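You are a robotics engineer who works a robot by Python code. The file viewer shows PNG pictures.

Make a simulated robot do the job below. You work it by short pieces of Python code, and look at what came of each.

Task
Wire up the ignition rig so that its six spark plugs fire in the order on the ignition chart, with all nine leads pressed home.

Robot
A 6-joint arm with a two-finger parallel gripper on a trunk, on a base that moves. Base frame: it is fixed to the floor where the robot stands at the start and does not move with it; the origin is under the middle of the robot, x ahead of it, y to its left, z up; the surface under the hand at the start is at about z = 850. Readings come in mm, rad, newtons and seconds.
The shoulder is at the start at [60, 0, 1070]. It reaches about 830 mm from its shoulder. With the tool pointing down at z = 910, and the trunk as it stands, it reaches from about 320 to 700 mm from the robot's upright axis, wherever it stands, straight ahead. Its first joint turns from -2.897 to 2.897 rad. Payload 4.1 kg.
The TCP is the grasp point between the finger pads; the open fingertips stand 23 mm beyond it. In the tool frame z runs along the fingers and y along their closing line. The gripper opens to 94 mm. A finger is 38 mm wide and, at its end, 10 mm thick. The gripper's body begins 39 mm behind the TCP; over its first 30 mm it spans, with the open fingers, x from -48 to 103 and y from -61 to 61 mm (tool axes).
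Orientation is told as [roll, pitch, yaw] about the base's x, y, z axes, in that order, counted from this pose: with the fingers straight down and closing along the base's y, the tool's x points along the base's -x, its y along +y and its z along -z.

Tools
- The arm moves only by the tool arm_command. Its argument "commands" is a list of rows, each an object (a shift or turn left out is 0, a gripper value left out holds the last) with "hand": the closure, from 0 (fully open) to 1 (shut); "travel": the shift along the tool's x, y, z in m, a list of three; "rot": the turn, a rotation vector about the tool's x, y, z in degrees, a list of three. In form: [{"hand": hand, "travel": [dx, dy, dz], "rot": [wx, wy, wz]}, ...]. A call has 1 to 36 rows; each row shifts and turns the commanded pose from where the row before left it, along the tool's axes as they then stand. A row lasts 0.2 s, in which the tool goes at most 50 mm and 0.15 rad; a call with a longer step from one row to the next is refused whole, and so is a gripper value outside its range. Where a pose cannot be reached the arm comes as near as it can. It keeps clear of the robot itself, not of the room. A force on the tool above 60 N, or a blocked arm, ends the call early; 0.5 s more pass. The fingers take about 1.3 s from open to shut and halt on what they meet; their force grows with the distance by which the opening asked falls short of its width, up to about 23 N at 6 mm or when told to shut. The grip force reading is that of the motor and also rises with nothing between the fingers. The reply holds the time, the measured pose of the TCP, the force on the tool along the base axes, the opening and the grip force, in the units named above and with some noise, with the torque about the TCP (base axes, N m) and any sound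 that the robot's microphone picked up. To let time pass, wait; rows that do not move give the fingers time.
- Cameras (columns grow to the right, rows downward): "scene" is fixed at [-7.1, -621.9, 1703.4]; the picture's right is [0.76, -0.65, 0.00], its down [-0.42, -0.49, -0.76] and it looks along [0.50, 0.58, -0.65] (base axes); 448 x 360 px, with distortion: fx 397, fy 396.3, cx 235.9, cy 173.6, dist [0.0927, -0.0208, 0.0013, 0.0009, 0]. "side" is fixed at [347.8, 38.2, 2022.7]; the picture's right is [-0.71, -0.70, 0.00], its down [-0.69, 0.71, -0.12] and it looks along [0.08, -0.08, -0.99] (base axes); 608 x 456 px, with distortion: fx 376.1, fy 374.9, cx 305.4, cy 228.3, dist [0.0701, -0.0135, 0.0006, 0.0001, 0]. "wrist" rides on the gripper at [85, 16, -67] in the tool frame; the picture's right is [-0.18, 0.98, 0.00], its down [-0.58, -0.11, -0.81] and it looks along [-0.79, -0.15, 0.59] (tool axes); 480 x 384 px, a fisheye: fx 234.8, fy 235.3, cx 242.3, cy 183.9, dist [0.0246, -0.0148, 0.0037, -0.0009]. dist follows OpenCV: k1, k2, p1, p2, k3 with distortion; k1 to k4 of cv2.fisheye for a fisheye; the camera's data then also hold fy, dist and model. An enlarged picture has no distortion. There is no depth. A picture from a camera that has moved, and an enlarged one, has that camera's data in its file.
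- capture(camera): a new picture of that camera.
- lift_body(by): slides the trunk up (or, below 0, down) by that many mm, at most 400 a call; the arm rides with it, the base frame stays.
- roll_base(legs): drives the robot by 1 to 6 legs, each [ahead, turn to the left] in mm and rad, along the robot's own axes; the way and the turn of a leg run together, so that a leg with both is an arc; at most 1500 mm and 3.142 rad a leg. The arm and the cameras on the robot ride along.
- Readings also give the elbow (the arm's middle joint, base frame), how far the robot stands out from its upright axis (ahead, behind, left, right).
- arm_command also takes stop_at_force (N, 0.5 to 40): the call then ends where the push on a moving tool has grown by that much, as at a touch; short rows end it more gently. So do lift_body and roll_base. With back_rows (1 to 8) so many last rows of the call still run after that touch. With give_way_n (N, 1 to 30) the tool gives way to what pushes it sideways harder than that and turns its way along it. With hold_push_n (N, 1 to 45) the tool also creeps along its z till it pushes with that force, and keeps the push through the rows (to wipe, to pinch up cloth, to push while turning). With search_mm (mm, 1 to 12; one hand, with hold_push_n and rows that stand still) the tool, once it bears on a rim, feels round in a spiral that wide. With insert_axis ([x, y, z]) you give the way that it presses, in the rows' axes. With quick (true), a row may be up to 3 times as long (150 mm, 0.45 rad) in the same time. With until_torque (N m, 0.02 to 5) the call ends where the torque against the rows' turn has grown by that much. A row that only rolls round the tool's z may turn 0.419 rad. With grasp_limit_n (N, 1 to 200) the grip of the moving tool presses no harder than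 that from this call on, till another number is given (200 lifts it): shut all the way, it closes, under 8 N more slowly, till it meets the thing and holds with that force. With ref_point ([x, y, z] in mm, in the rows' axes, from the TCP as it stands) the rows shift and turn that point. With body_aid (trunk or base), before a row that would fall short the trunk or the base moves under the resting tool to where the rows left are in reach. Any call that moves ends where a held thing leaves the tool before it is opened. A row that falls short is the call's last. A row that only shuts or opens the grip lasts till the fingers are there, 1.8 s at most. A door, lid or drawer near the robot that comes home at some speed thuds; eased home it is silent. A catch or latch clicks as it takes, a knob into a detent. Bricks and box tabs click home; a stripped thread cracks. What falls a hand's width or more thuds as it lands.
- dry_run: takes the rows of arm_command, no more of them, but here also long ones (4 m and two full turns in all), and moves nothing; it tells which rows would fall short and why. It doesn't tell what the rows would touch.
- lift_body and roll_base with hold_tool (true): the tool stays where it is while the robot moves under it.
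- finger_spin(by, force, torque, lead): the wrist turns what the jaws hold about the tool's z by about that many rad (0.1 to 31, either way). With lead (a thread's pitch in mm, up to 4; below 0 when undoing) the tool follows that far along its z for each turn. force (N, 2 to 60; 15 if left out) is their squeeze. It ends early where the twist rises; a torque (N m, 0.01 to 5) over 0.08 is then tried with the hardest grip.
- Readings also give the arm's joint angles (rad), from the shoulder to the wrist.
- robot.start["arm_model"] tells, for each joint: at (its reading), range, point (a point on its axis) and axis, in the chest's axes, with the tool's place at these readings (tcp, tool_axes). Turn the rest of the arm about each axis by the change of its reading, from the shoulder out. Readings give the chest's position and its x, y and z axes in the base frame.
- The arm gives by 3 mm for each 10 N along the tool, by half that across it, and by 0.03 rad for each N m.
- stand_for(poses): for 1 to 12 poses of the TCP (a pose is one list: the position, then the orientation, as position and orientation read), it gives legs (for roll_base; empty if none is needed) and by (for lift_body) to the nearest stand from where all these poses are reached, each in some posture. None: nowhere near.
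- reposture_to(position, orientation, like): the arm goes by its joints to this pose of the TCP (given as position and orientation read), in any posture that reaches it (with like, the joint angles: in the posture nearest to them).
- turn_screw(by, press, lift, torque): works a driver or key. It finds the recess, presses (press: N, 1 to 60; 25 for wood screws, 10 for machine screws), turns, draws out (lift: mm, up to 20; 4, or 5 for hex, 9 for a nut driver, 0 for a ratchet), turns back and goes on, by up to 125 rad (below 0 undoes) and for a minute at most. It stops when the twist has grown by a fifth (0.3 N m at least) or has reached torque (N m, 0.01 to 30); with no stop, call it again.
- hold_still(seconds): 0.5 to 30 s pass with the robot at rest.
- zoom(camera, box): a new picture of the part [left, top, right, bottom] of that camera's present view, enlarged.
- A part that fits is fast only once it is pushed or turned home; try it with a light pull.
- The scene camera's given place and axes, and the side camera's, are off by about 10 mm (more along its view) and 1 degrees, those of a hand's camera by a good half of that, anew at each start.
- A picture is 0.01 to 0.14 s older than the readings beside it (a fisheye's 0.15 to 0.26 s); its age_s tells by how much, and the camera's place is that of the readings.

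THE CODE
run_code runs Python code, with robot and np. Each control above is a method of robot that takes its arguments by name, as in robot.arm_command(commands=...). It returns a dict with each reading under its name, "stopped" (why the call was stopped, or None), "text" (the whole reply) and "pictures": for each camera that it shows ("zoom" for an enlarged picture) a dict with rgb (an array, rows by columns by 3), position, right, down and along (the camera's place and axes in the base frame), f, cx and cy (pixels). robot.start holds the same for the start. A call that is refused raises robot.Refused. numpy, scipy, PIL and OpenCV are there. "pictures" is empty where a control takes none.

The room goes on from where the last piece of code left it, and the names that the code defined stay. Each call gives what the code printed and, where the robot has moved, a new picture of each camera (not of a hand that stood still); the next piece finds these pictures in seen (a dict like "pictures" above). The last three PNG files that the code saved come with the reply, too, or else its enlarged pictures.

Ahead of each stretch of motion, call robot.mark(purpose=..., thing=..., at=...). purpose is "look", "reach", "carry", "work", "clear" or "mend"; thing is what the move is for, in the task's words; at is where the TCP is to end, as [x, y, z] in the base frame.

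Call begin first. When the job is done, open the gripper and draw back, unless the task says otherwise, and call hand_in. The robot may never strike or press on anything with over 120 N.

Request:
begin()

```text
The code runs in /workdir/runs/start0.
t: 0.0
position: [390.2, 52.4, 1139.5]
orientation: [0.0, 0.0, 0.001]
wrist_force: [0.6, -0.2, -0.4]
moment: [0.03, 0.0, 0.01]
finger_gap: 93.9
gripper_force: 0.1
joint angles: [-0.161, -0.106, 0.0, 1.983, 0.0, 1.265, 0.161]
elbow: [61.4, -0.2, 1383.1]
trunk travel left (down, up): [-500.0, 90.0]
robot x, y, heading: [-0.3, 0.6, -0.001]
stands out: [439.0, 255.0, 273.0, 268.0]
chest position: [-0.1, -0.1, 1069.3]
chest axes: [[1.0, 0.0, 0.0], [0.0, 1.0, -0.0001], [0.0, 0.0001, 1.0]]
at 0 s; pictures: scene, wrist, side
```

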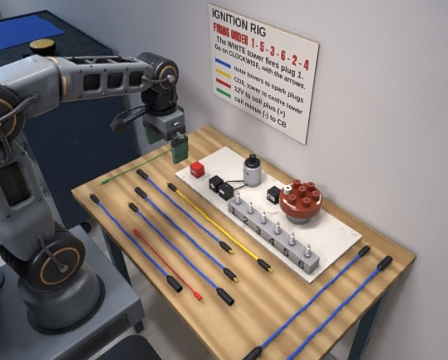

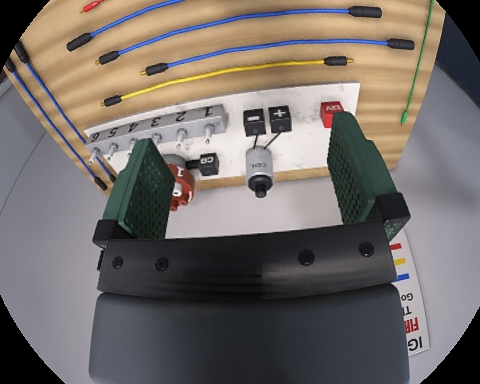

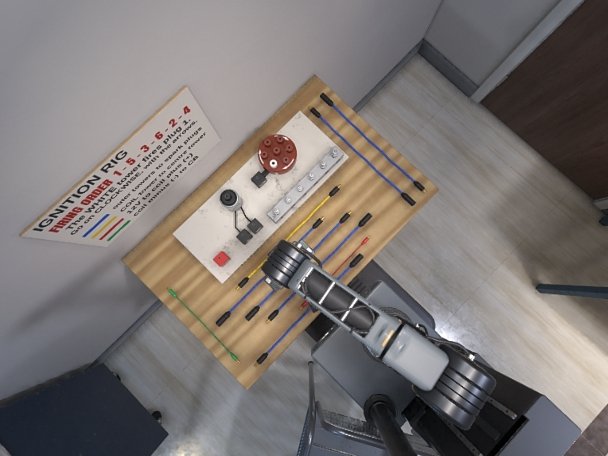

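```python
print(robot.start.keys())
print(robot.start['arm_model'])
import os
print(os.getcwd(), os.listdir('.'))
from PIL import Image
def save(p,name):
    Image.fromarray(p['rgb']).save(name)
z=robot.zoom(camera='scene',box=[195,0,335,150]); print(z['text']); save(z['pictures']['zoom'],'a.png')
print({k:v for k,v in z['pictures']['zoom'].items() if k!='rgb'}, z['pictures']['zoom']['rgb'].shape)
z=robot.zoom(camera='scene',box=[170,135,370,295]); save(z['pictures']['zoom'],'b.png')
z=robot.zoom(camera='side',box=[160,100,360,290]); save(z['pictures']['zoom'],'c.png')
```

```text
dict_keys(['stopped', 'text', 't', 'position', 'orientation', 'wrist_force', 'moment', 'finger_gap', 'gripper_force', 'joint angles', 'elbow', 'trunk travel left (down, up)', 'robot x, y, heading', 'stands out', 'chest position', 'chest axes', 'pictures', 'arm_model'])
{'at': [-0.15987, -0.10559, 0.0, 1.982, -0.00017, 1.26519, 0.15987], 'range': [[-2.86234, 2.86234], [-1.46608, 2.05949], [0.0, 0.0], [0.03491, 2.56563], [-2.86234, 2.86234], [-2.00713, 2.00713], [-3.00197, 3.00197]], 'point': [[60.0, -0.1, -160.8], [60.0, -0.1, 0.1], [50.3, -1.6, 93.2], [63.1, 0.4, 314.3], [175.3, 18.5, 316.4], [391.0, 53.3, 247.5], [391.0, 53.3, 177.5]], 'axis': [[0.0, 0.0001, -1.0], [-0.1592, 0.9873, 0.0001], [0.0, 0.0, 0.0], [-0.1592, 0.9873, 0.0001], [0.9415, 0.1518, -0.3008], [-0.1592, 0.9872, 0.0], [0.0, 0.0, -1.0]], 'slides': [False, False, False, False, False, False, False], 'tcp': [391.0, 53.3, 70.5], 'tool_axes': [[-1.0, -0.0001, 0.0], [-0.0001, 1.0, 0.0], [0.0, 0.0, -1.0]]}
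/workdir/runs/start0 ['now.json', '.link', '.new', '.mark', '.shown', 'printed.txt', 'pics']
2.43 times; it has an f, cx and cy of its own
{'position': array([  -7.1, -621.9, 1703.4]), 'right': array([ 0.7589, -0.6512,  0.    ]), 'down': array([-0.4212, -0.4909, -0.7627]), 'along': array([ 0.4966,  0.5788, -0.6468]), 'f': 963.0, 'cx': 154.1, 'cy': 415.3, 'age_s': 0.018} (358, 448, 3)
at 0 s; pictures: a.png, b.png, c.png
```

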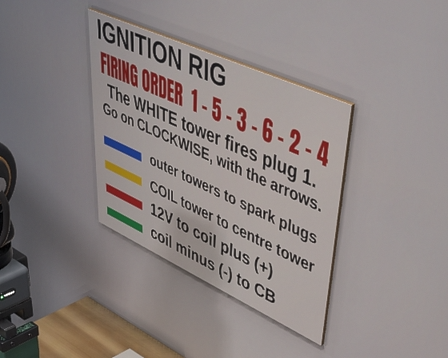

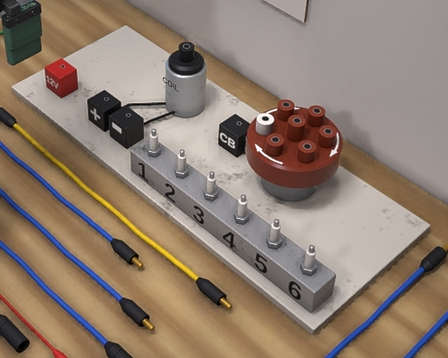

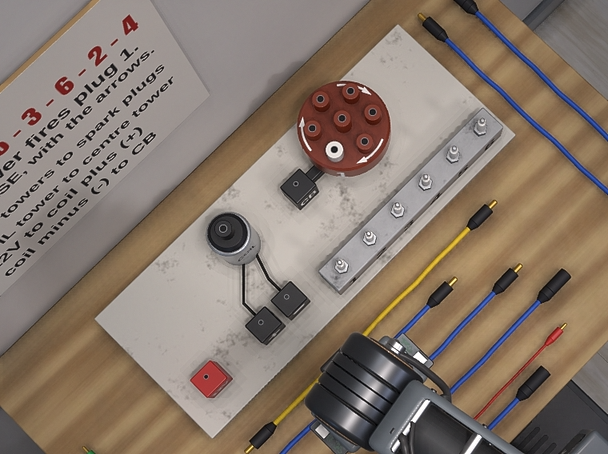

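```python
import cv2
from PIL import Image, ImageDraw
Z={}
def zoom(cam,box,name=None,scale=2,grid=0):
    z=robot.zoom(camera=cam,box=box)['pictures']['zoom']
    if name:
        Z[name]=z
        show(z,name,scale,grid)
    return z
def show(z,name,scale=2,grid=0,pts=None):
    im=Image.fromarray(z['rgb']); im=im.resize((int(im.width*scale),int(im.height*scale)),Image.BICUBIC)
    d=ImageDraw.Draw(im)
    if pts is not None:
        for p in pts:
            x,y=(p[0]+.5)*scale-.5,(p[1]+.5)*scale-.5
            d.line([x-5,y,x+5,y],fill=(0,255,0)); d.line([x,y-5,x,y+5],fill=(0,255,0))
    im.save(name+'.png')
zoom('side',[245,115,345,190],'s1')
zoom('side',[195,170,305,270],'s2')
zoom('scene',[260,165,340,235],'c1')
print(robot.start['pictures']['wrist'].keys()); print({k:v for k,v in robot.start['pictures']['wrist'].items() if k!='rgb'})
print({k:v for k,v in robot.start['pictures']['side'].items() if k!='rgb'})
```

```text
dict_keys(['position', 'right', 'down', 'along', 'f', 'cx', 'cy', 'fy', 'dist', 'model', 'age_s', 'rgb'])
{'position': array([ 305.4,   68.5, 1207.1]), 'right': array([ 1.831e-01,  9.831e-01, -5.000e-04]), 'down': array([ 0.5813, -0.1079,  0.8065]), 'along': array([ 0.7929, -0.148 , -0.5911]), 'f': 234.8, 'cx': 242.3, 'cy': 183.9, 'fy': 235.3, 'dist': array([ 0.0246, -0.0148,  0.0037, -0.0009]), 'model': 'fisheye', 'age_s': 0.164}
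{'position': array([ 347.8,   38.2, 2022.7]), 'right': array([-0.7142, -0.7   ,  0.    ]), 'down': array([-0.695 ,  0.7091, -0.1188]), 'along': array([ 0.0832, -0.0849, -0.9929]), 'f': 376.1, 'cx': 305.4, 'cy': 228.3, 'fy': 374.9, 'dist': array([ 0.0701, -0.0135,  0.0006,  0.0001,  0.    ]), 'model': 'radial', 'age_s': 0.039}
at 0 s; pictures: s1.png, s2.png, c1.png
```

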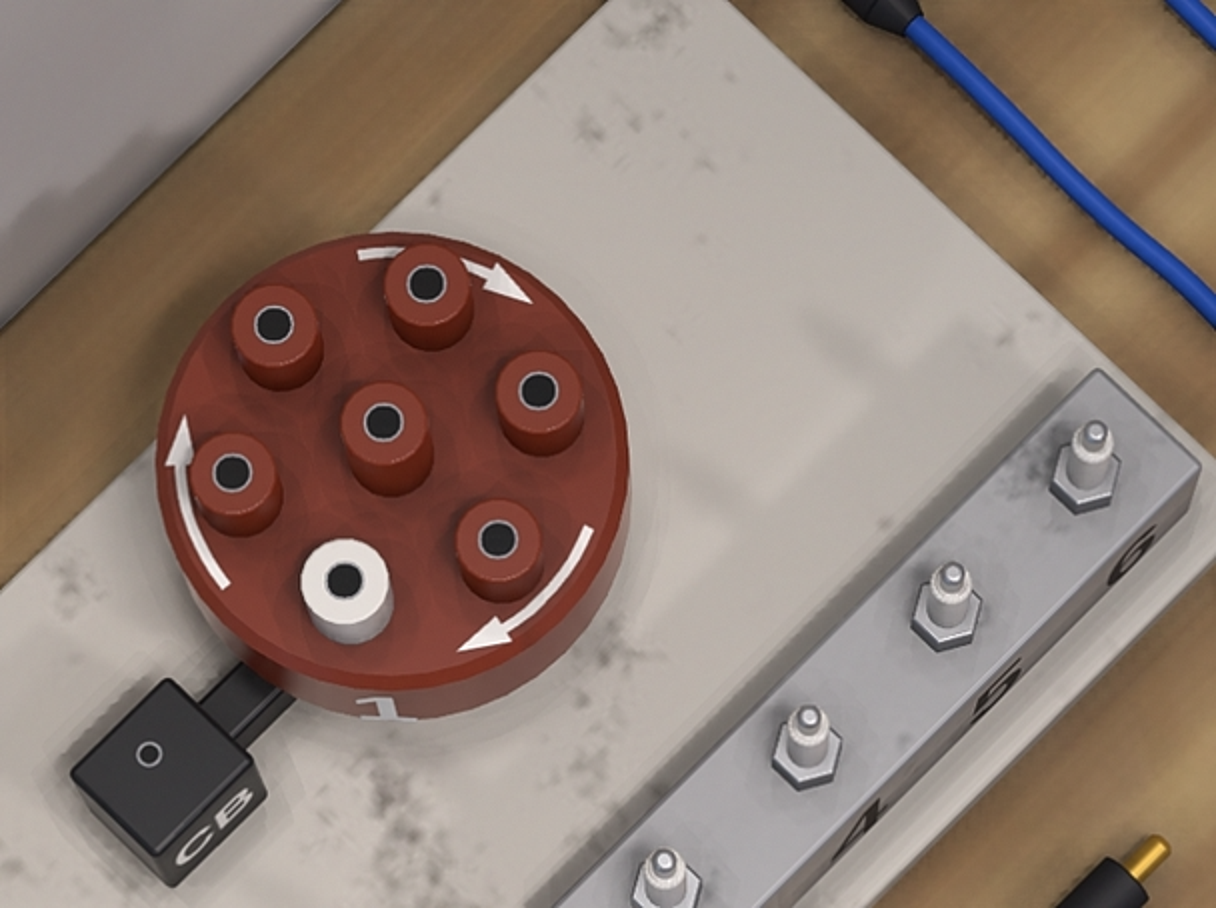

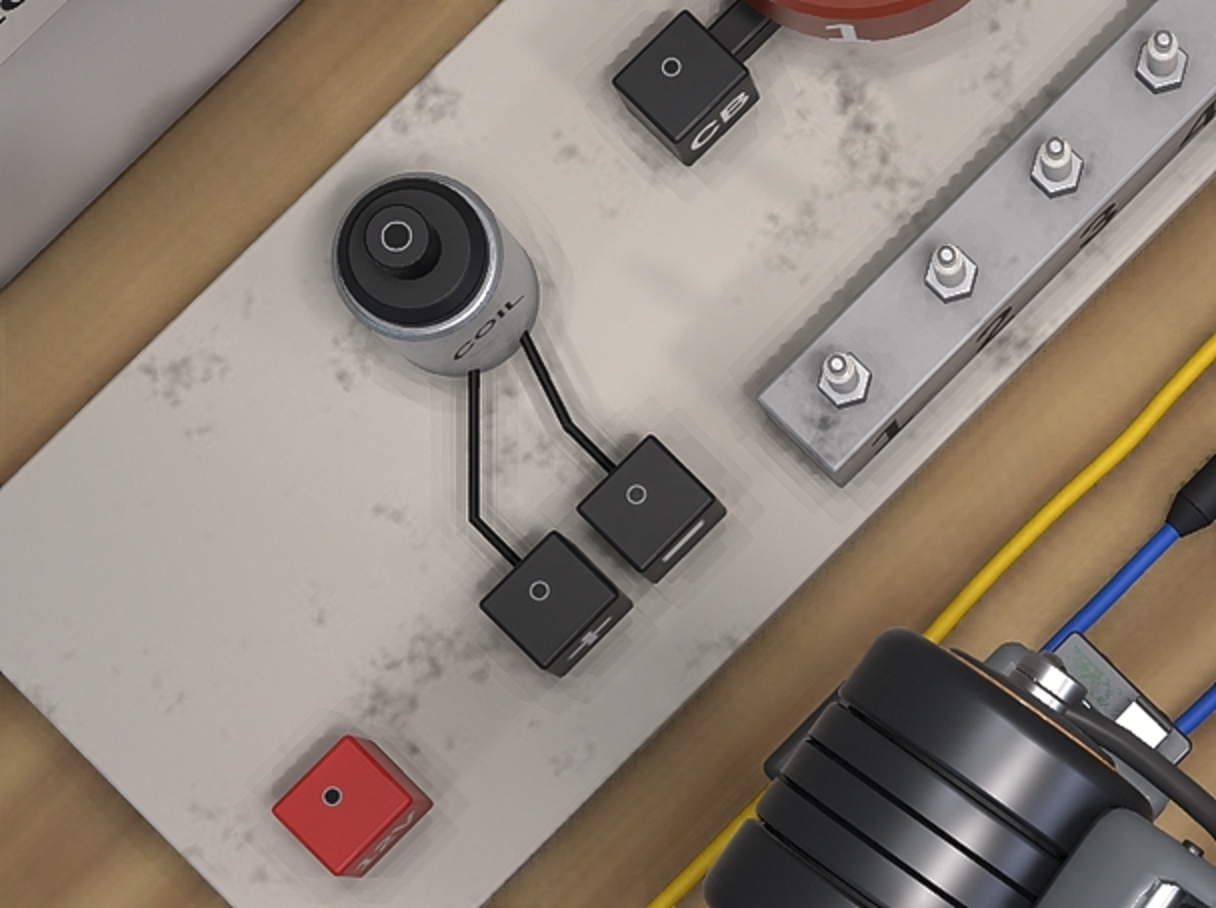

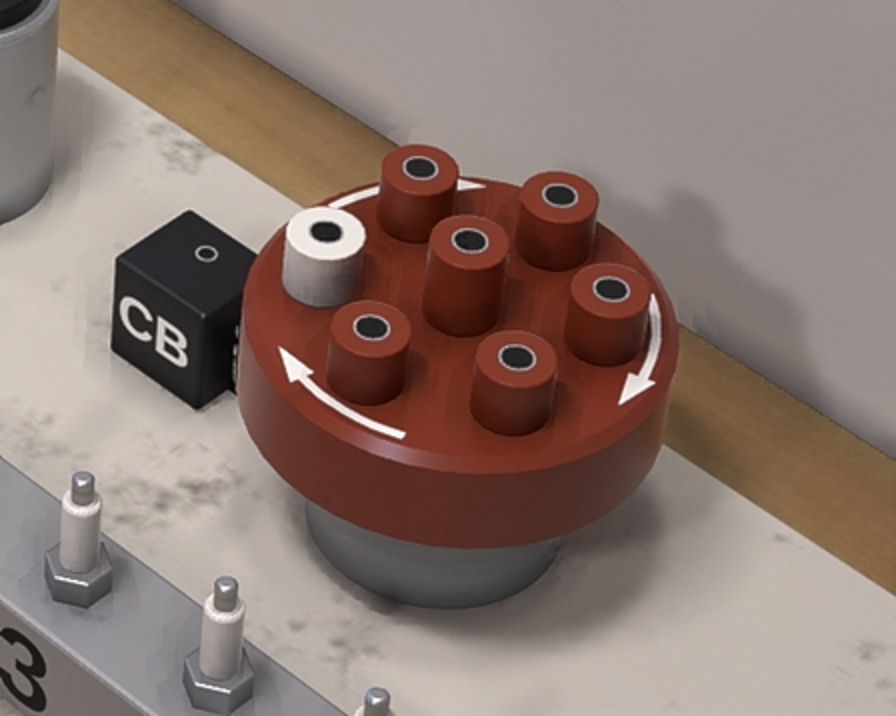

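```python
zoom('side',[290,170,400,290],'s3')
zoom('side',[155,255,300,375],'s4')
zoom('side',[300,80,440,220],'s5')
```

```text
at 0 s; pictures: s3.png, s4.png, s5.png
```

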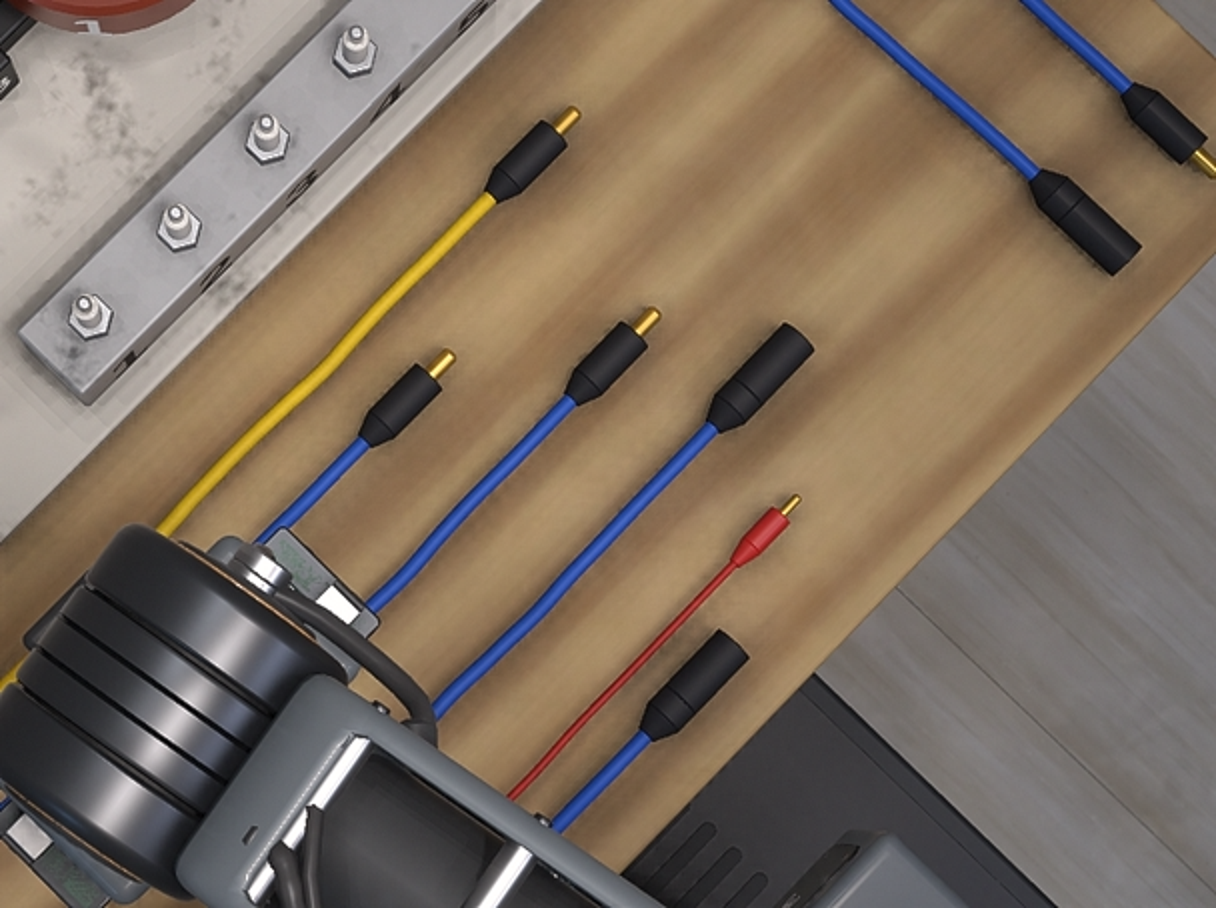

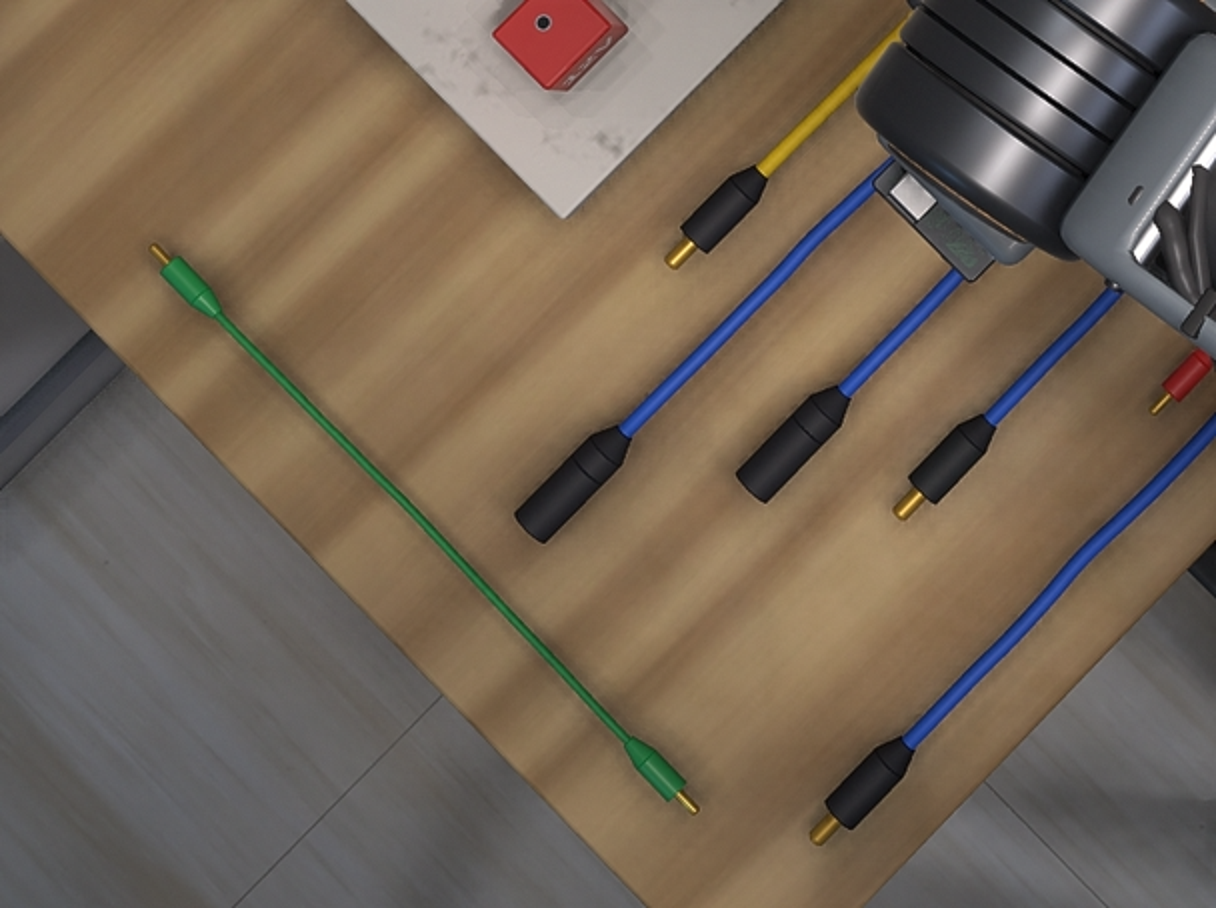

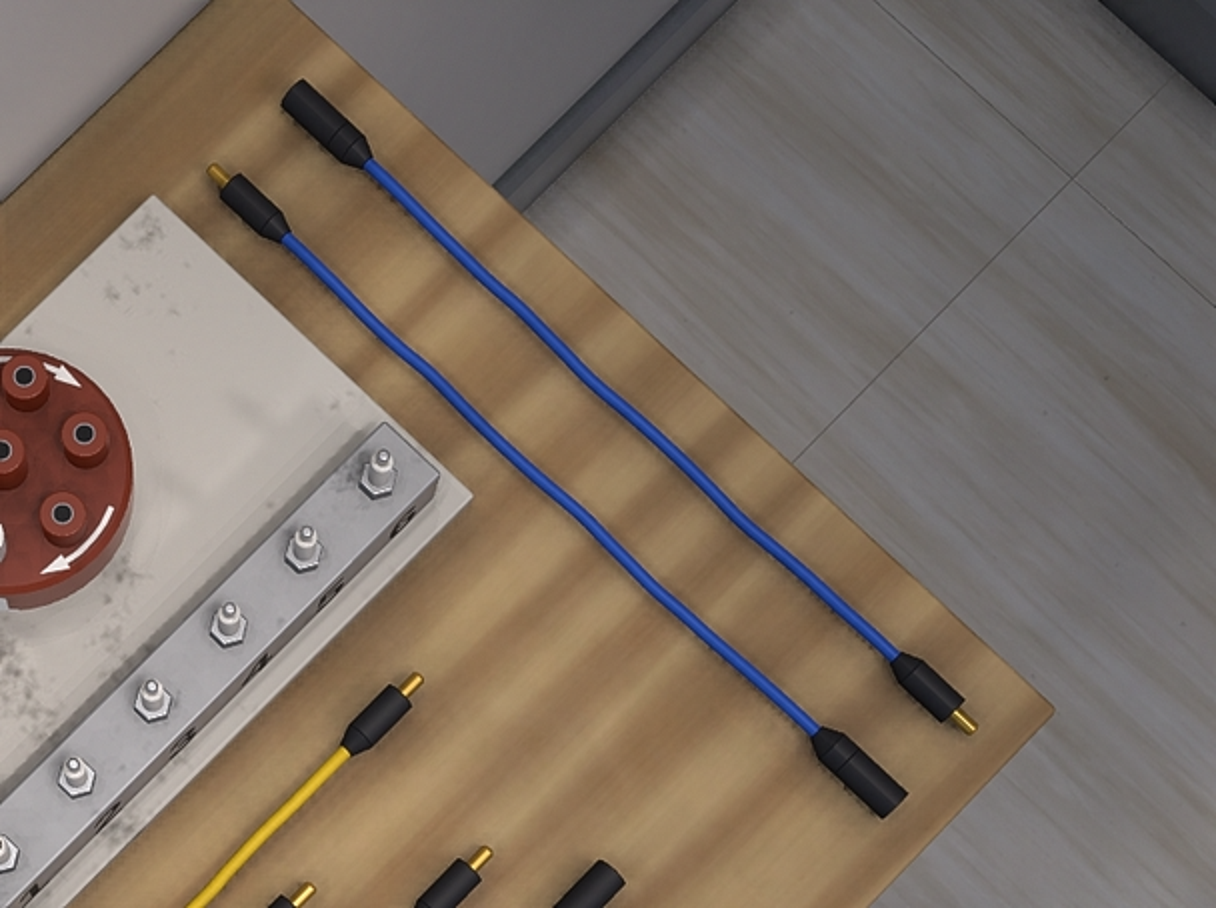

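```python
zoom('scene',[80,140,215,245],'c2')
zoom('scene',[150,225,290,320],'c3')
zoom('scene',[230,230,410,360],'c4')
```

```text
at 0 s; pictures: c2.png, c3.png, c4.png
```

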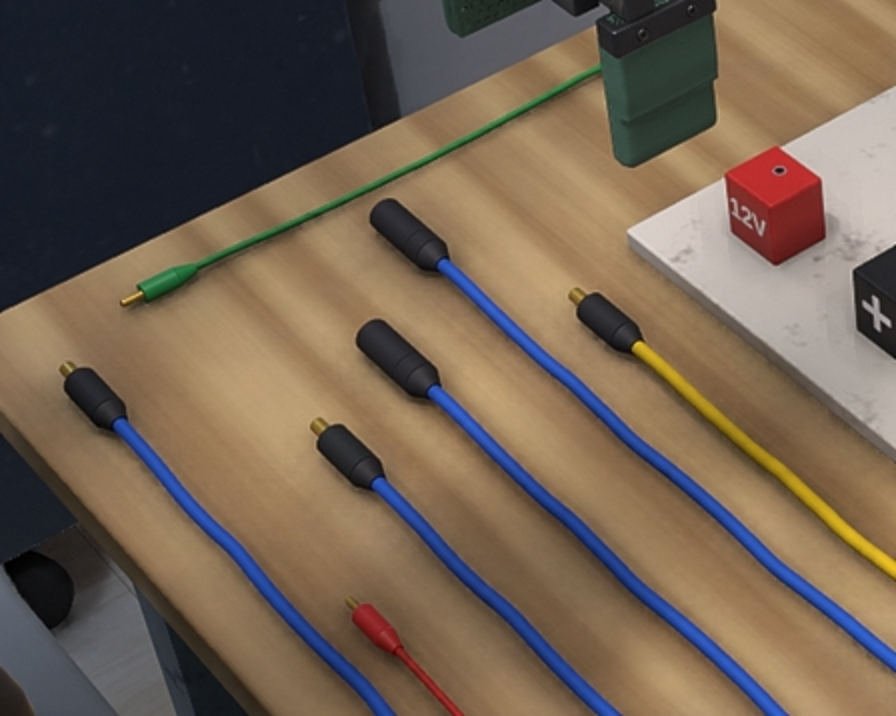

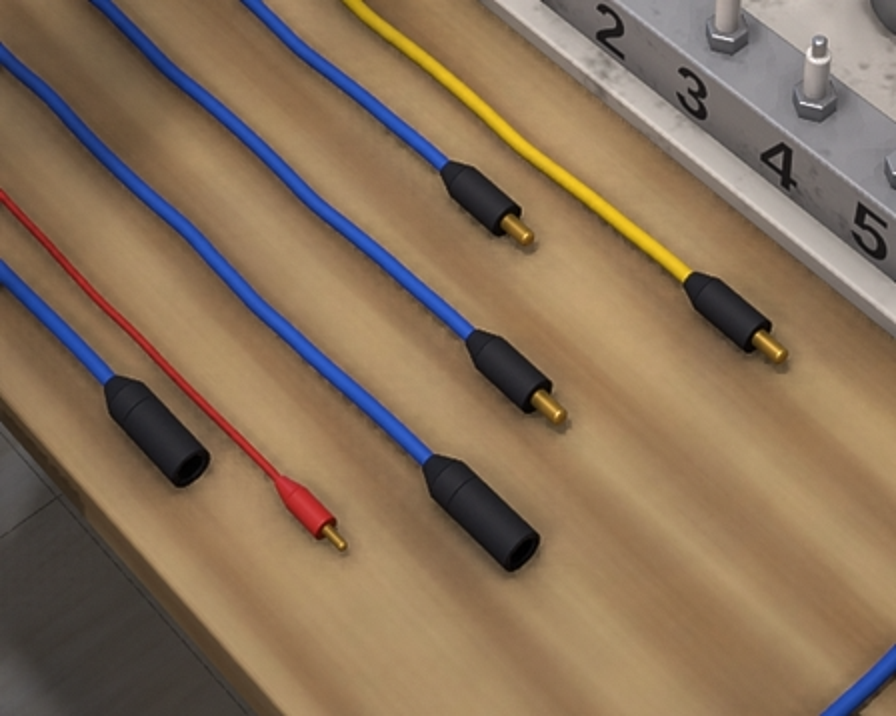

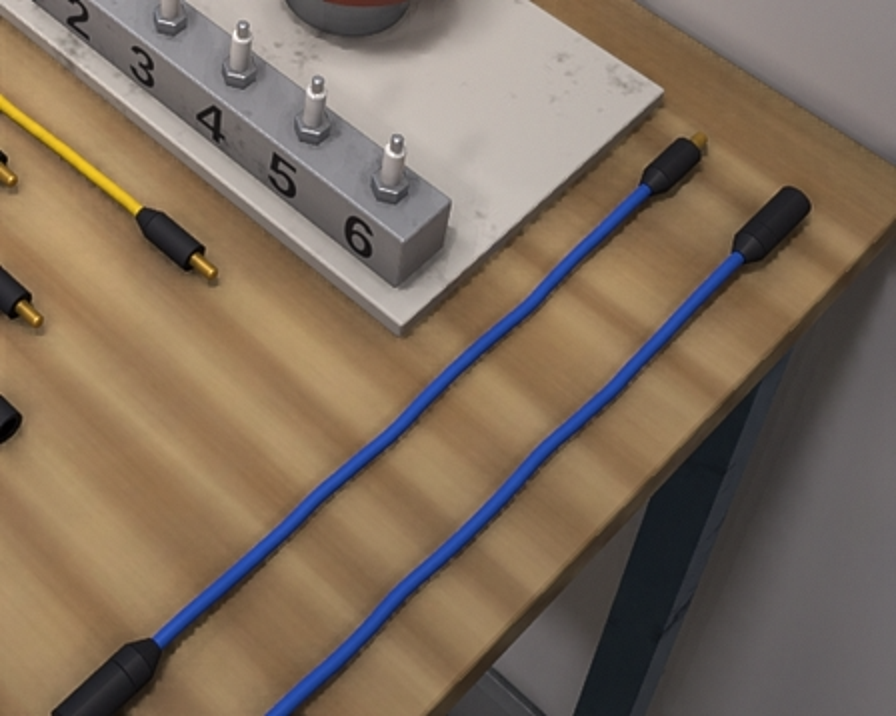

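```python
from scipy.spatial.transform import Rotation as Rot
from scipy.optimize import least_squares
np.set_printoptions(precision=1,suppress=True,linewidth=160)
def camR(c):
    M=np.array([c['right'],c['down'],c['along']],float).T
    U,_,V=np.linalg.svd(M); return U@V
def un2(p,s=2): return (np.array(p,float)+.5)/s-.5
def ray0(c,uv):
    d=np.array([(uv[0]-c['cx'])/c['f'],(uv[1]-c['cy'])/c.get('fy',c['f']),1.0]); d=camR(c)@d
    return np.array(c['position'],float),d/np.linalg.norm(d)
def tri(rays):
    A=np.zeros((3,3));b=np.zeros(3)
    for o,d in rays:
        P=np.eye(3)-np.outer(d,d);A+=P;b+=P@o
    x=np.linalg.solve(A,b)
    return x,[np.linalg.norm(np.cross(x-o,d)) for o,d in rays]
obs0={'W':[('s1',345,580),('c1',325,231)],'A':[('s1',232,472),('c1',420,167)],'B':[('s1',273,324),('c1',559,195)],
'C':[('s1',426,284),('c1',611,289)],'D':[('s1',538,390),('c1',515,357)],'E':[('s1',498,539),('c1',371,327)],'M':[('s1',383,422),('c1',469,240)],
'CB':[('s1',149,754),('c1',206,253)],'P3':[('s1',664,860),('c1',83,479)],'P4':[('s1',810,716),('c1',225,584)],'P5':[('s1',953,573),('c1',376,695)],'P6':[('s1',1096,433),('c4',397,139)],
'12V':[('s2',332,796),('c2',779,171)],
'yR':[('s3',576,111),('c3',784,357)],'b1R':[('s3',451,354),('c3',530,240)],'b2R':[('s3',656,311),('c3',562,417)],'b3R':[('s3',799,335),('c3',523,554)],'rR':[('s3',798,497),('c3',344,547)],'b4R':[('s3',736,642),('c3',192,470)],
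'gN':[('s4',697,811),('c2',122,303)],'corner':[('s4',565,217),('c2',628,232)],'corner2':[('s5',472,494),('c4',401,327)],'corner3':[('s5',154,196),('c4',663,91)]}
for k,v in obs0.items():
    x,e=tri([ray0(Z[n],un2((u,w))) for n,u,w in v]); print(k,x,np.round(e,1))
z=zoom('wrist',[180,80,360,224],'w1'); print({k:v for k,v in z.items() if k!='rgb'})
z=zoom('wrist',[70,80,250,224],'w2'); print({k:v for k,v in z.items() if k!='rgb'})
z=zoom('scene',[180,145,280,225],'c5')
```

```text
W [ 623.  -115.2  983.5] [9.1 9.1]
A [ 659.9 -114.8  984.6] [9.1 9.1]
B [ 678.6 -146.8  985.3] [8.7 8.7]
C [ 660.7 -179.3  984.9] [7.9 7.9]
D [ 623.9 -179.6  983.8] [8.1 8.1]
E [ 605.2 -147.7  982.8] [8.4 8.4]
M [ 641.8 -147.1  991.1] [8.5 8.5]
CB [641.3 -59.1 925.6] [9.8 9.8]
P3 [ 527.5 -123.9  960.3] [8.6 8.6]
P4 [ 527.7 -173.2  961.4] [7.8 7.8]
P5 [ 528.4 -222.3  962. ] [7. 7.]
P6 [ 528.9 -271.5  961.6] [6. 6.]
12V [546.4 187.5 918.2] [13.8 13.8]
yR [ 456.5 -230.4  877.7] [6.1 6.1]
b1R [ 421.5 -121.9  874.6] [7.9 7.9]
b2R [ 375.1 -193.8  874.6] [6.7 6.7]
b3R [ 326.6 -227.9  873. ] [6.6 6.6]
rR [ 280.8 -180.4  867.5] [6.8 6.8]
b4R [ 257.3 -119.1  869.9] [8. 8.]
gN [291.4 366.9 860.2] [15.1 15.1]
corner [492.8 240.3 876. ] [14. 14.]
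corner2 [ 500.3 -311.5  881.8] [5.9 5.9]
corner3 [ 710.2 -307.9  891.6] [6. 6.]
{'position': array([ 305.4,   68.5, 1207.1]), 'right': array([ 0.2,  1. , -0. ]), 'down': array([ 0.6, -0.1,  0.8]), 'along': array([ 0.8, -0.1, -0.6]), 'f': 548.4, 'cx': 158.8, 'cy': 329.9, 'age_s': 0.164}
{'position': array([ 305.4,   68.5, 1207.1]), 'right': array([ 0.2,  1. , -0. ]), 'down': array([ 0.6, -0.1,  0.8]), 'along': array([ 0.8, -0.1, -0.6]), 'f': 477.9, 'cx': 463.1, 'cy': 329.2, 'age_s': 0.164}
at 0 s; pictures: w1.png, w2.png, c5.png
```

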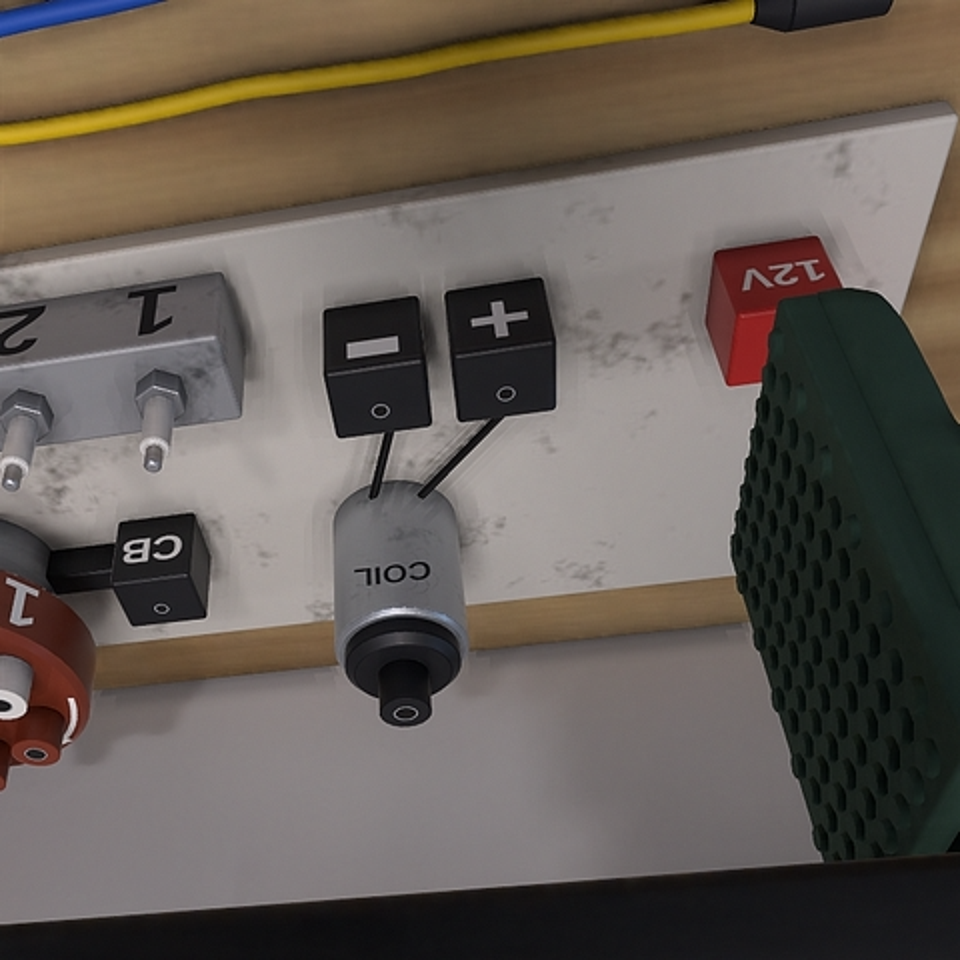

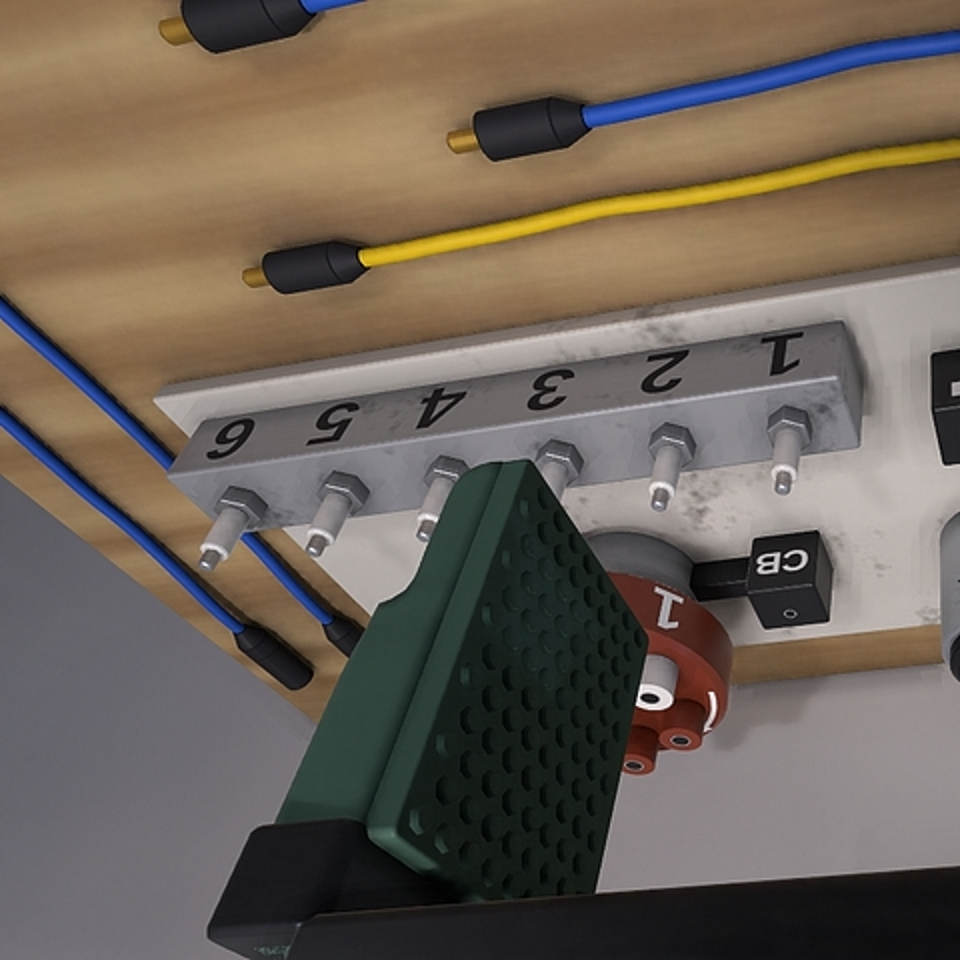

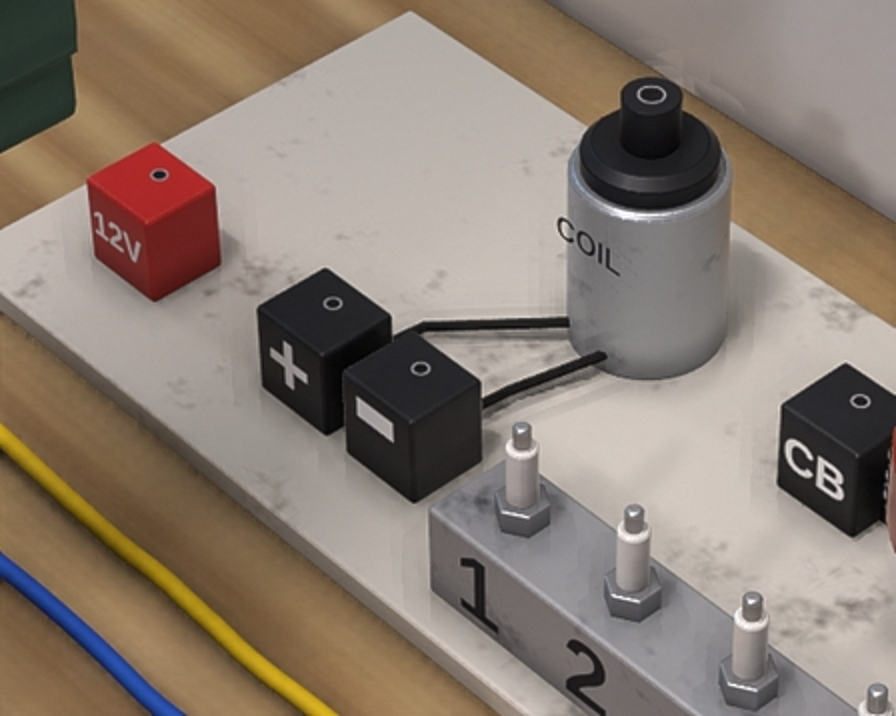

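```python
z=zoom('wrist',[300,0,450,130],'w3')
z=zoom('wrist',[40,0,190,120],'w4')
z=zoom('scene',[130,105,205,170],'c6')
```

```text
at 0 s; pictures: w3.png, w4.png, c6.png
```

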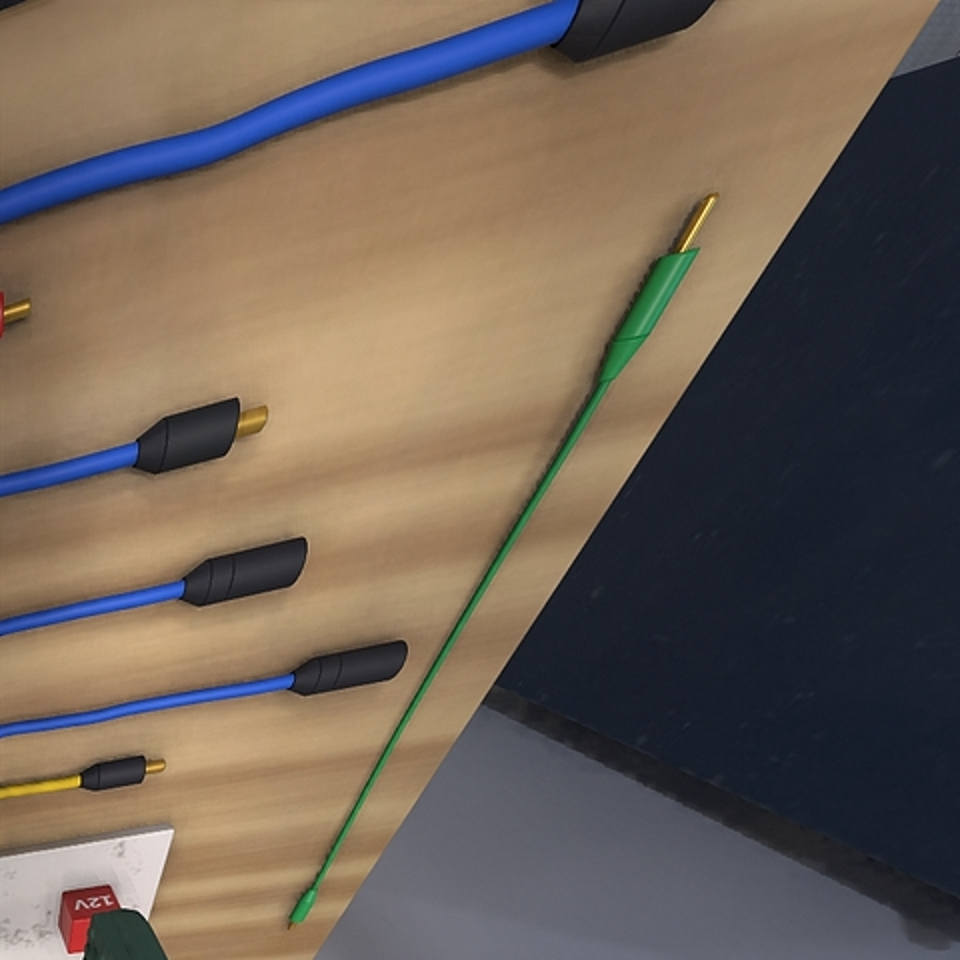

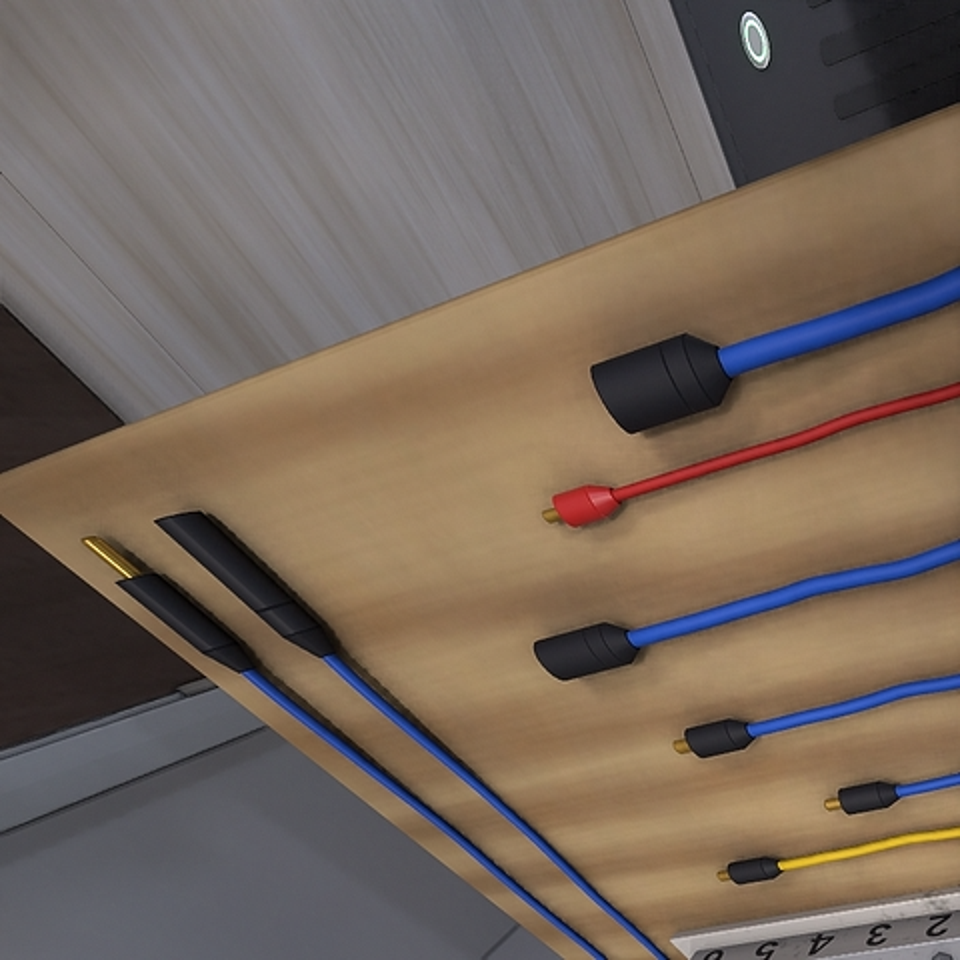

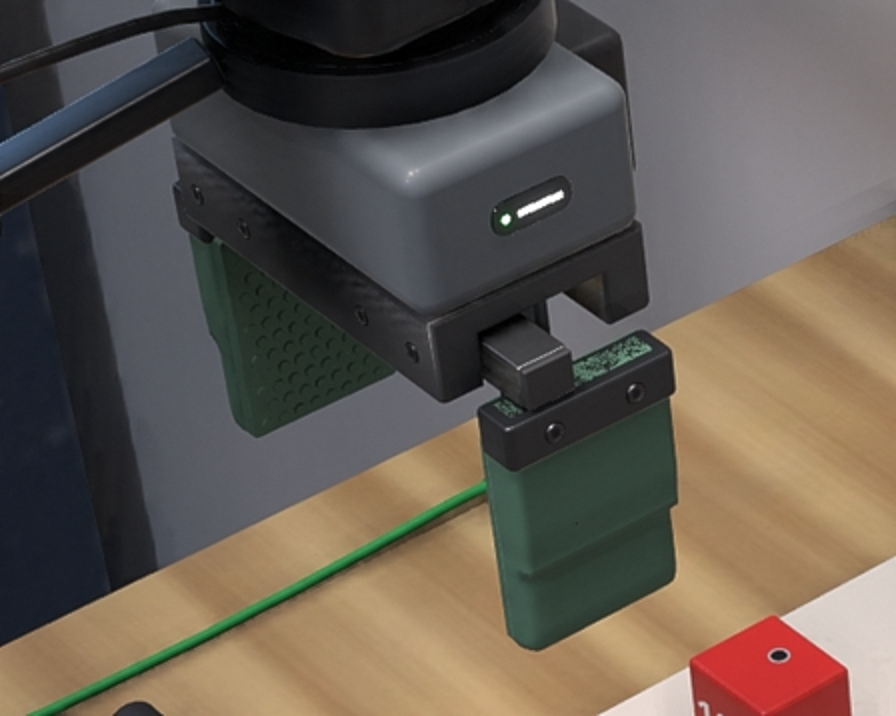

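```python
def tool_R(ori):
    return Rot.from_euler('xyz',ori).as_matrix()@np.diag([-1.,1,-1])
for n in Z:
    Z[n]['cam']={'s':'side','c':'scene','w':'wrist'}[n[0]]
    Z[n]['tp']=np.array(robot.start['position']);Z[n]['tR']=tool_R(robot.start['orientation'])
OBS={k:list(v) for k,v in obs0.items()}
def add(k,*o): OBS.setdefault(k,[]).extend(o)
add('W',('w2',650,698)); add('A',('w2',680,740),('w1',36,754)); add('B',('w2',634,765))
add('CB',('w2',790,613),('w1',162,608),('s2',671,67),('c5',860,401))
add('12V',('c5',159,175),('c6',778,655),('s4',543,23))
add('PL',('s2',539,591),('c5',333,303),('w1',506,394))
add('MI',('s2',636,494),('c5',421,369),('w1',380,411))
add('COIL',('s2',396,236),('c5',651,94),('w1',405,713))
add('P1',('s2',837,360),('c5',521,427),('w1',153,466),('w2',782,488))
add('P2',('s2',947,253),('c5',634,509),('w1',10,484),('w2',659,505))
add('P3',('s2',1056,146),('c5',752,597))
add('P5',('w2',313,551));add('P6',('w2',206,565))
add('corner',('w1',956,116),('w3',174,830));add('corner2',('w2',155,398));add('corner4',('c5',410,12))
del OBS['corner4']
add('yR',('w2',245,278));add('b1R',('w2',449,142));add('b2R',('w2',162,33));add('rR',('w4',544,517));add('gN',('w3',713,196))
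add('yL',('s4',671,265),('w3',163,765),('c2',574,293))
add('b3L',('s4',899,516),('w3',266,416),('c2',317,423))
add('b6N',('s5',973,731),('w4',86,539))
add('gF',('s4',153,246),('w3',290,927))
add('rL',('s4',1154,412),('c2',349,600),('w3',29,307))
add('b4L',('s4',815,841),('c2',66,366))
add('b5F',('s5',211,168),('c4',703,136))
CAL={'side':np.zeros(6),'scene':np.zeros(6),'wrist':np.zeros(6)}
def campose(z,cal=None):
    cal=CAL if cal is None else cal
    c=cal[z['cam']]; R=camR(z); p=np.array(z['position'],float)
    return p+R@c[:3], R@Rot.from_rotvec(c[3:]).as_matrix()
def proj(z,X,cal=None):
    p,R=campose(z,cal); q=(np.array(X,float)-p)@R
    return np.stack([z['cx']+z['f']*q[...,0]/q[...,2], z['cy']+z['f']*q[...,1]/q[...,2]],-1)
def ray(z,uv,cal=None):
    p,R=campose(z,cal); d=R@np.array([(uv[0]-z['cx'])/z['f'],(uv[1]-z['cy'])/z['f'],1.]); return p,d/np.linalg.norm(d)
def T(*o):
    return tri([ray(Z[n],un2((u,v))) for n,u,v in o])
def onz(n,u,v,h):
    o,d=ray(Z[n],un2((u,v))); return o+d*(h-o[2])/d[2]
GROUPS=[(['W','A','B','C','D','E'],.2),(['P1','P2','P3','P4','P5','P6'],.3),(['CB','12V','PL','MI'],.2),(['corner','corner2','corner3'],.7),(['yR','b1R','b2R','yL','b3L','b6N','b4L','b5F'],1),(['rR','rL','gN','gF'],1)]
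KNOWN=[]  # (picture,u,v,point in tool frame,sigma mm)
PRI={}
PTS={}
def bundle(verbose=True):
    keys=list(OBS); cams=['side','scene','wrist']
    x0=np.concatenate([CAL[c]*[1,1,1,1000,1000,1000] for c in cams]+[T(*OBS[k])[0] for k in keys])
    def f(x,det=False):
        cal={c:x[6*i:6*i+6]/[1,1,1,1000,1000,1000] for i,c in enumerate(cams)}
        P=dict(zip(keys,x[18:].reshape(-1,3))); r=[];D=[]
        for i,c in enumerate(cams):
            s=np.array([7,7,12,12,12,12.])*(0.55 if c=='wrist' else 1); r+=list(x[6*i:6*i+6]/s)
        cp={}
        for k in keys:
            for n,u,v in OBS[k]:
                z=Z[n]
                if n not in cp: cp[n]=campose(z,cal)
                p,R=cp[n]; q=(P[k]-p)@R; uv=un2((u,v))
                d=np.array([(uv[0]-z['cx'])/z['f'],(uv[1]-z['cy'])/z['f'],1.]); d/=np.linalg.norm(d)
                e=q-d*(q@d)
                sg=0.35 if k[0].isupper() or k[0]=='1' else 1.0
                r+=list(e/sg); D.append((k,n,np.linalg.norm(e)))
        for n,u,v,pt,sg in KNOWN:
            z=Z[n]; o,d=ray(z,un2((u,v)),cal); q=z['tp']+z['tR']@np.array(pt,float)-o; e=q-d*(q@d); r+=list(e/sg); D.append(('K',n,np.linalg.norm(e)))
        for g,sg in GROUPS:
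            h=np.array([P[k][2] for k in g]); r+=list((h-h.mean())/sg)
        for k,(p,sg) in PRI.items(): r+=list((P[k]-p)/np.array(sg))
        return (cal,P,D) if det else np.array(r)
    s=least_squares(f,x0,loss='soft_l1',f_scale=2)
    cal,P,D=f(s.x,True); CAL.update(cal); PTS.update(P)
    if verbose:
        for c in cams: print(c,CAL[c][:3],np.degrees(CAL[c][3:]).round(2).tolist())
        for k in keys: print(k,P[k],[(n,round(float(e),1)) for kk,n,e in D if kk==k and e>0.5])
        print([(n,round(float(e),1)) for kk,n,e in D if kk=='K'])
bundle()
```

```text
side [-5.5  2.4  0. ] [0.18, 0.06, 0.2]
scene [ 3.3 10.  10. ] [0.3, 1.19, 1.54]
wrist [-0.4  1.7 -7. ] [0.19, 0.4, -0.15]
W [ 640.2 -122.   963.4] []
A [ 678.3 -122.2  963.4] []
B [ 697.  -155.   963.3] []
C [ 677.9 -187.8  963.3] []
D [ 639.9 -187.5  963.3] []
E [ 621.1 -154.8  963.3] []
M [ 659.1 -154.8  970.2] []
CB [659.6 -65.2 905.4] []
P3 [ 541.4 -129.5  944.1] []
P4 [ 541.  -179.5  944.1] []
P5 [ 540.9 -229.2  944.1] []
P6 [ 540.5 -279.1  943.9] []
12V [565.8 184.6 905.3] []
yR [ 466.5 -236.1  863.5] [('s3', 0.5)]
b1R [ 432.8 -126.1  863.3] [('s3', 0.6)]
b2R [ 384.6 -197.8  863.6] [('w2', 0.5)]
b3R [ 335.2 -231.1  863.1] []
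rR [ 289.9 -182.8  859.9] []
b4R [ 267.6 -120.9  863.5] []
gN [310.8 363.2 860. ] []
corner [512.  238.1 865.6] [('s4', 0.6), ('w3', 0.6)]
corner2 [ 510.1 -318.4  865.2] [('s5', 0.7), ('c4', 0.7)]
corner3 [ 727.2 -319.1  865.6] []
PL [565.6  89.8 905.4] []
MI [565.4  44.8 905.3] []
COIL [664.8  39.6 970.4] []
P1 [542.  -29.8 944. ] [('s2', 0.9)]
P2 [541.7 -79.6 944. ] []
yL [468.3 221.3 863.4] []
b3L [334.  227.4 863.4] [('c2', 0.5)]
b6N [ 257.5 -402.1  863.6] []
gF [622.  361.5 859.4] [('s4', 0.6), ('w3', 0.9)]
rL [290.1 128.9 859.8] []
b4L [269.9 337.8 863.4] []
b5F [ 717.9 -350.1  863.6] []
[]
at 0 s; pictures: none, as the robot has not moved
```

```python
STATE={'r':robot.start}
def zoom(cam,box,name=None,scale=2):
    rep=robot.zoom(camera=cam,box=[int(b) for b in box]); z=rep['pictures']['zoom']; z['cam']=cam
    r=rep if 'position' in rep else STATE['r']
    z['tp']=np.array(r['position']); z['tR']=tool_R(r['orientation'])
    if name:
        Z[name]=z
        if scale: show(z,name,scale)
    return z
rep=robot.zoom(camera='scene',box=[0,0,100,100]); print(rep.keys())
zoom('scene',[0,130,250,360],'c7')
zoom('scene',[90,40,210,170],'c8')
zoom('side',[230,220,530,456],'s6')
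print('table corners', onz('s5',1054,712,855), onz('s5',290,0,855), onz('s4',650,907,855), onz('s4',865,907,855),onz('s4',0,232,855),onz('s5',0,203,855),onz('s5',212,0,855),onz('s2',0,290,855),onz('s2',298,0,855))
```

```text
dict_keys(['stopped', 'text', '3.65 times; it has an f, cx and cy of its own', 'pictures'])
table corners [ 235.  -439.6  855. ] [ 753.8 -444.4  855. ] [298.  402.5 855. ] [237.7 343.9 855. ] [671.8 401.8 855. ] [ 783.  -266.8  855. ] [ 781.9 -417.   855. ] [784.3 148.8 855. ] [784.5   4.4 855. ]
at 0 s; pictures: c7.png, c8.png, s6.png
```

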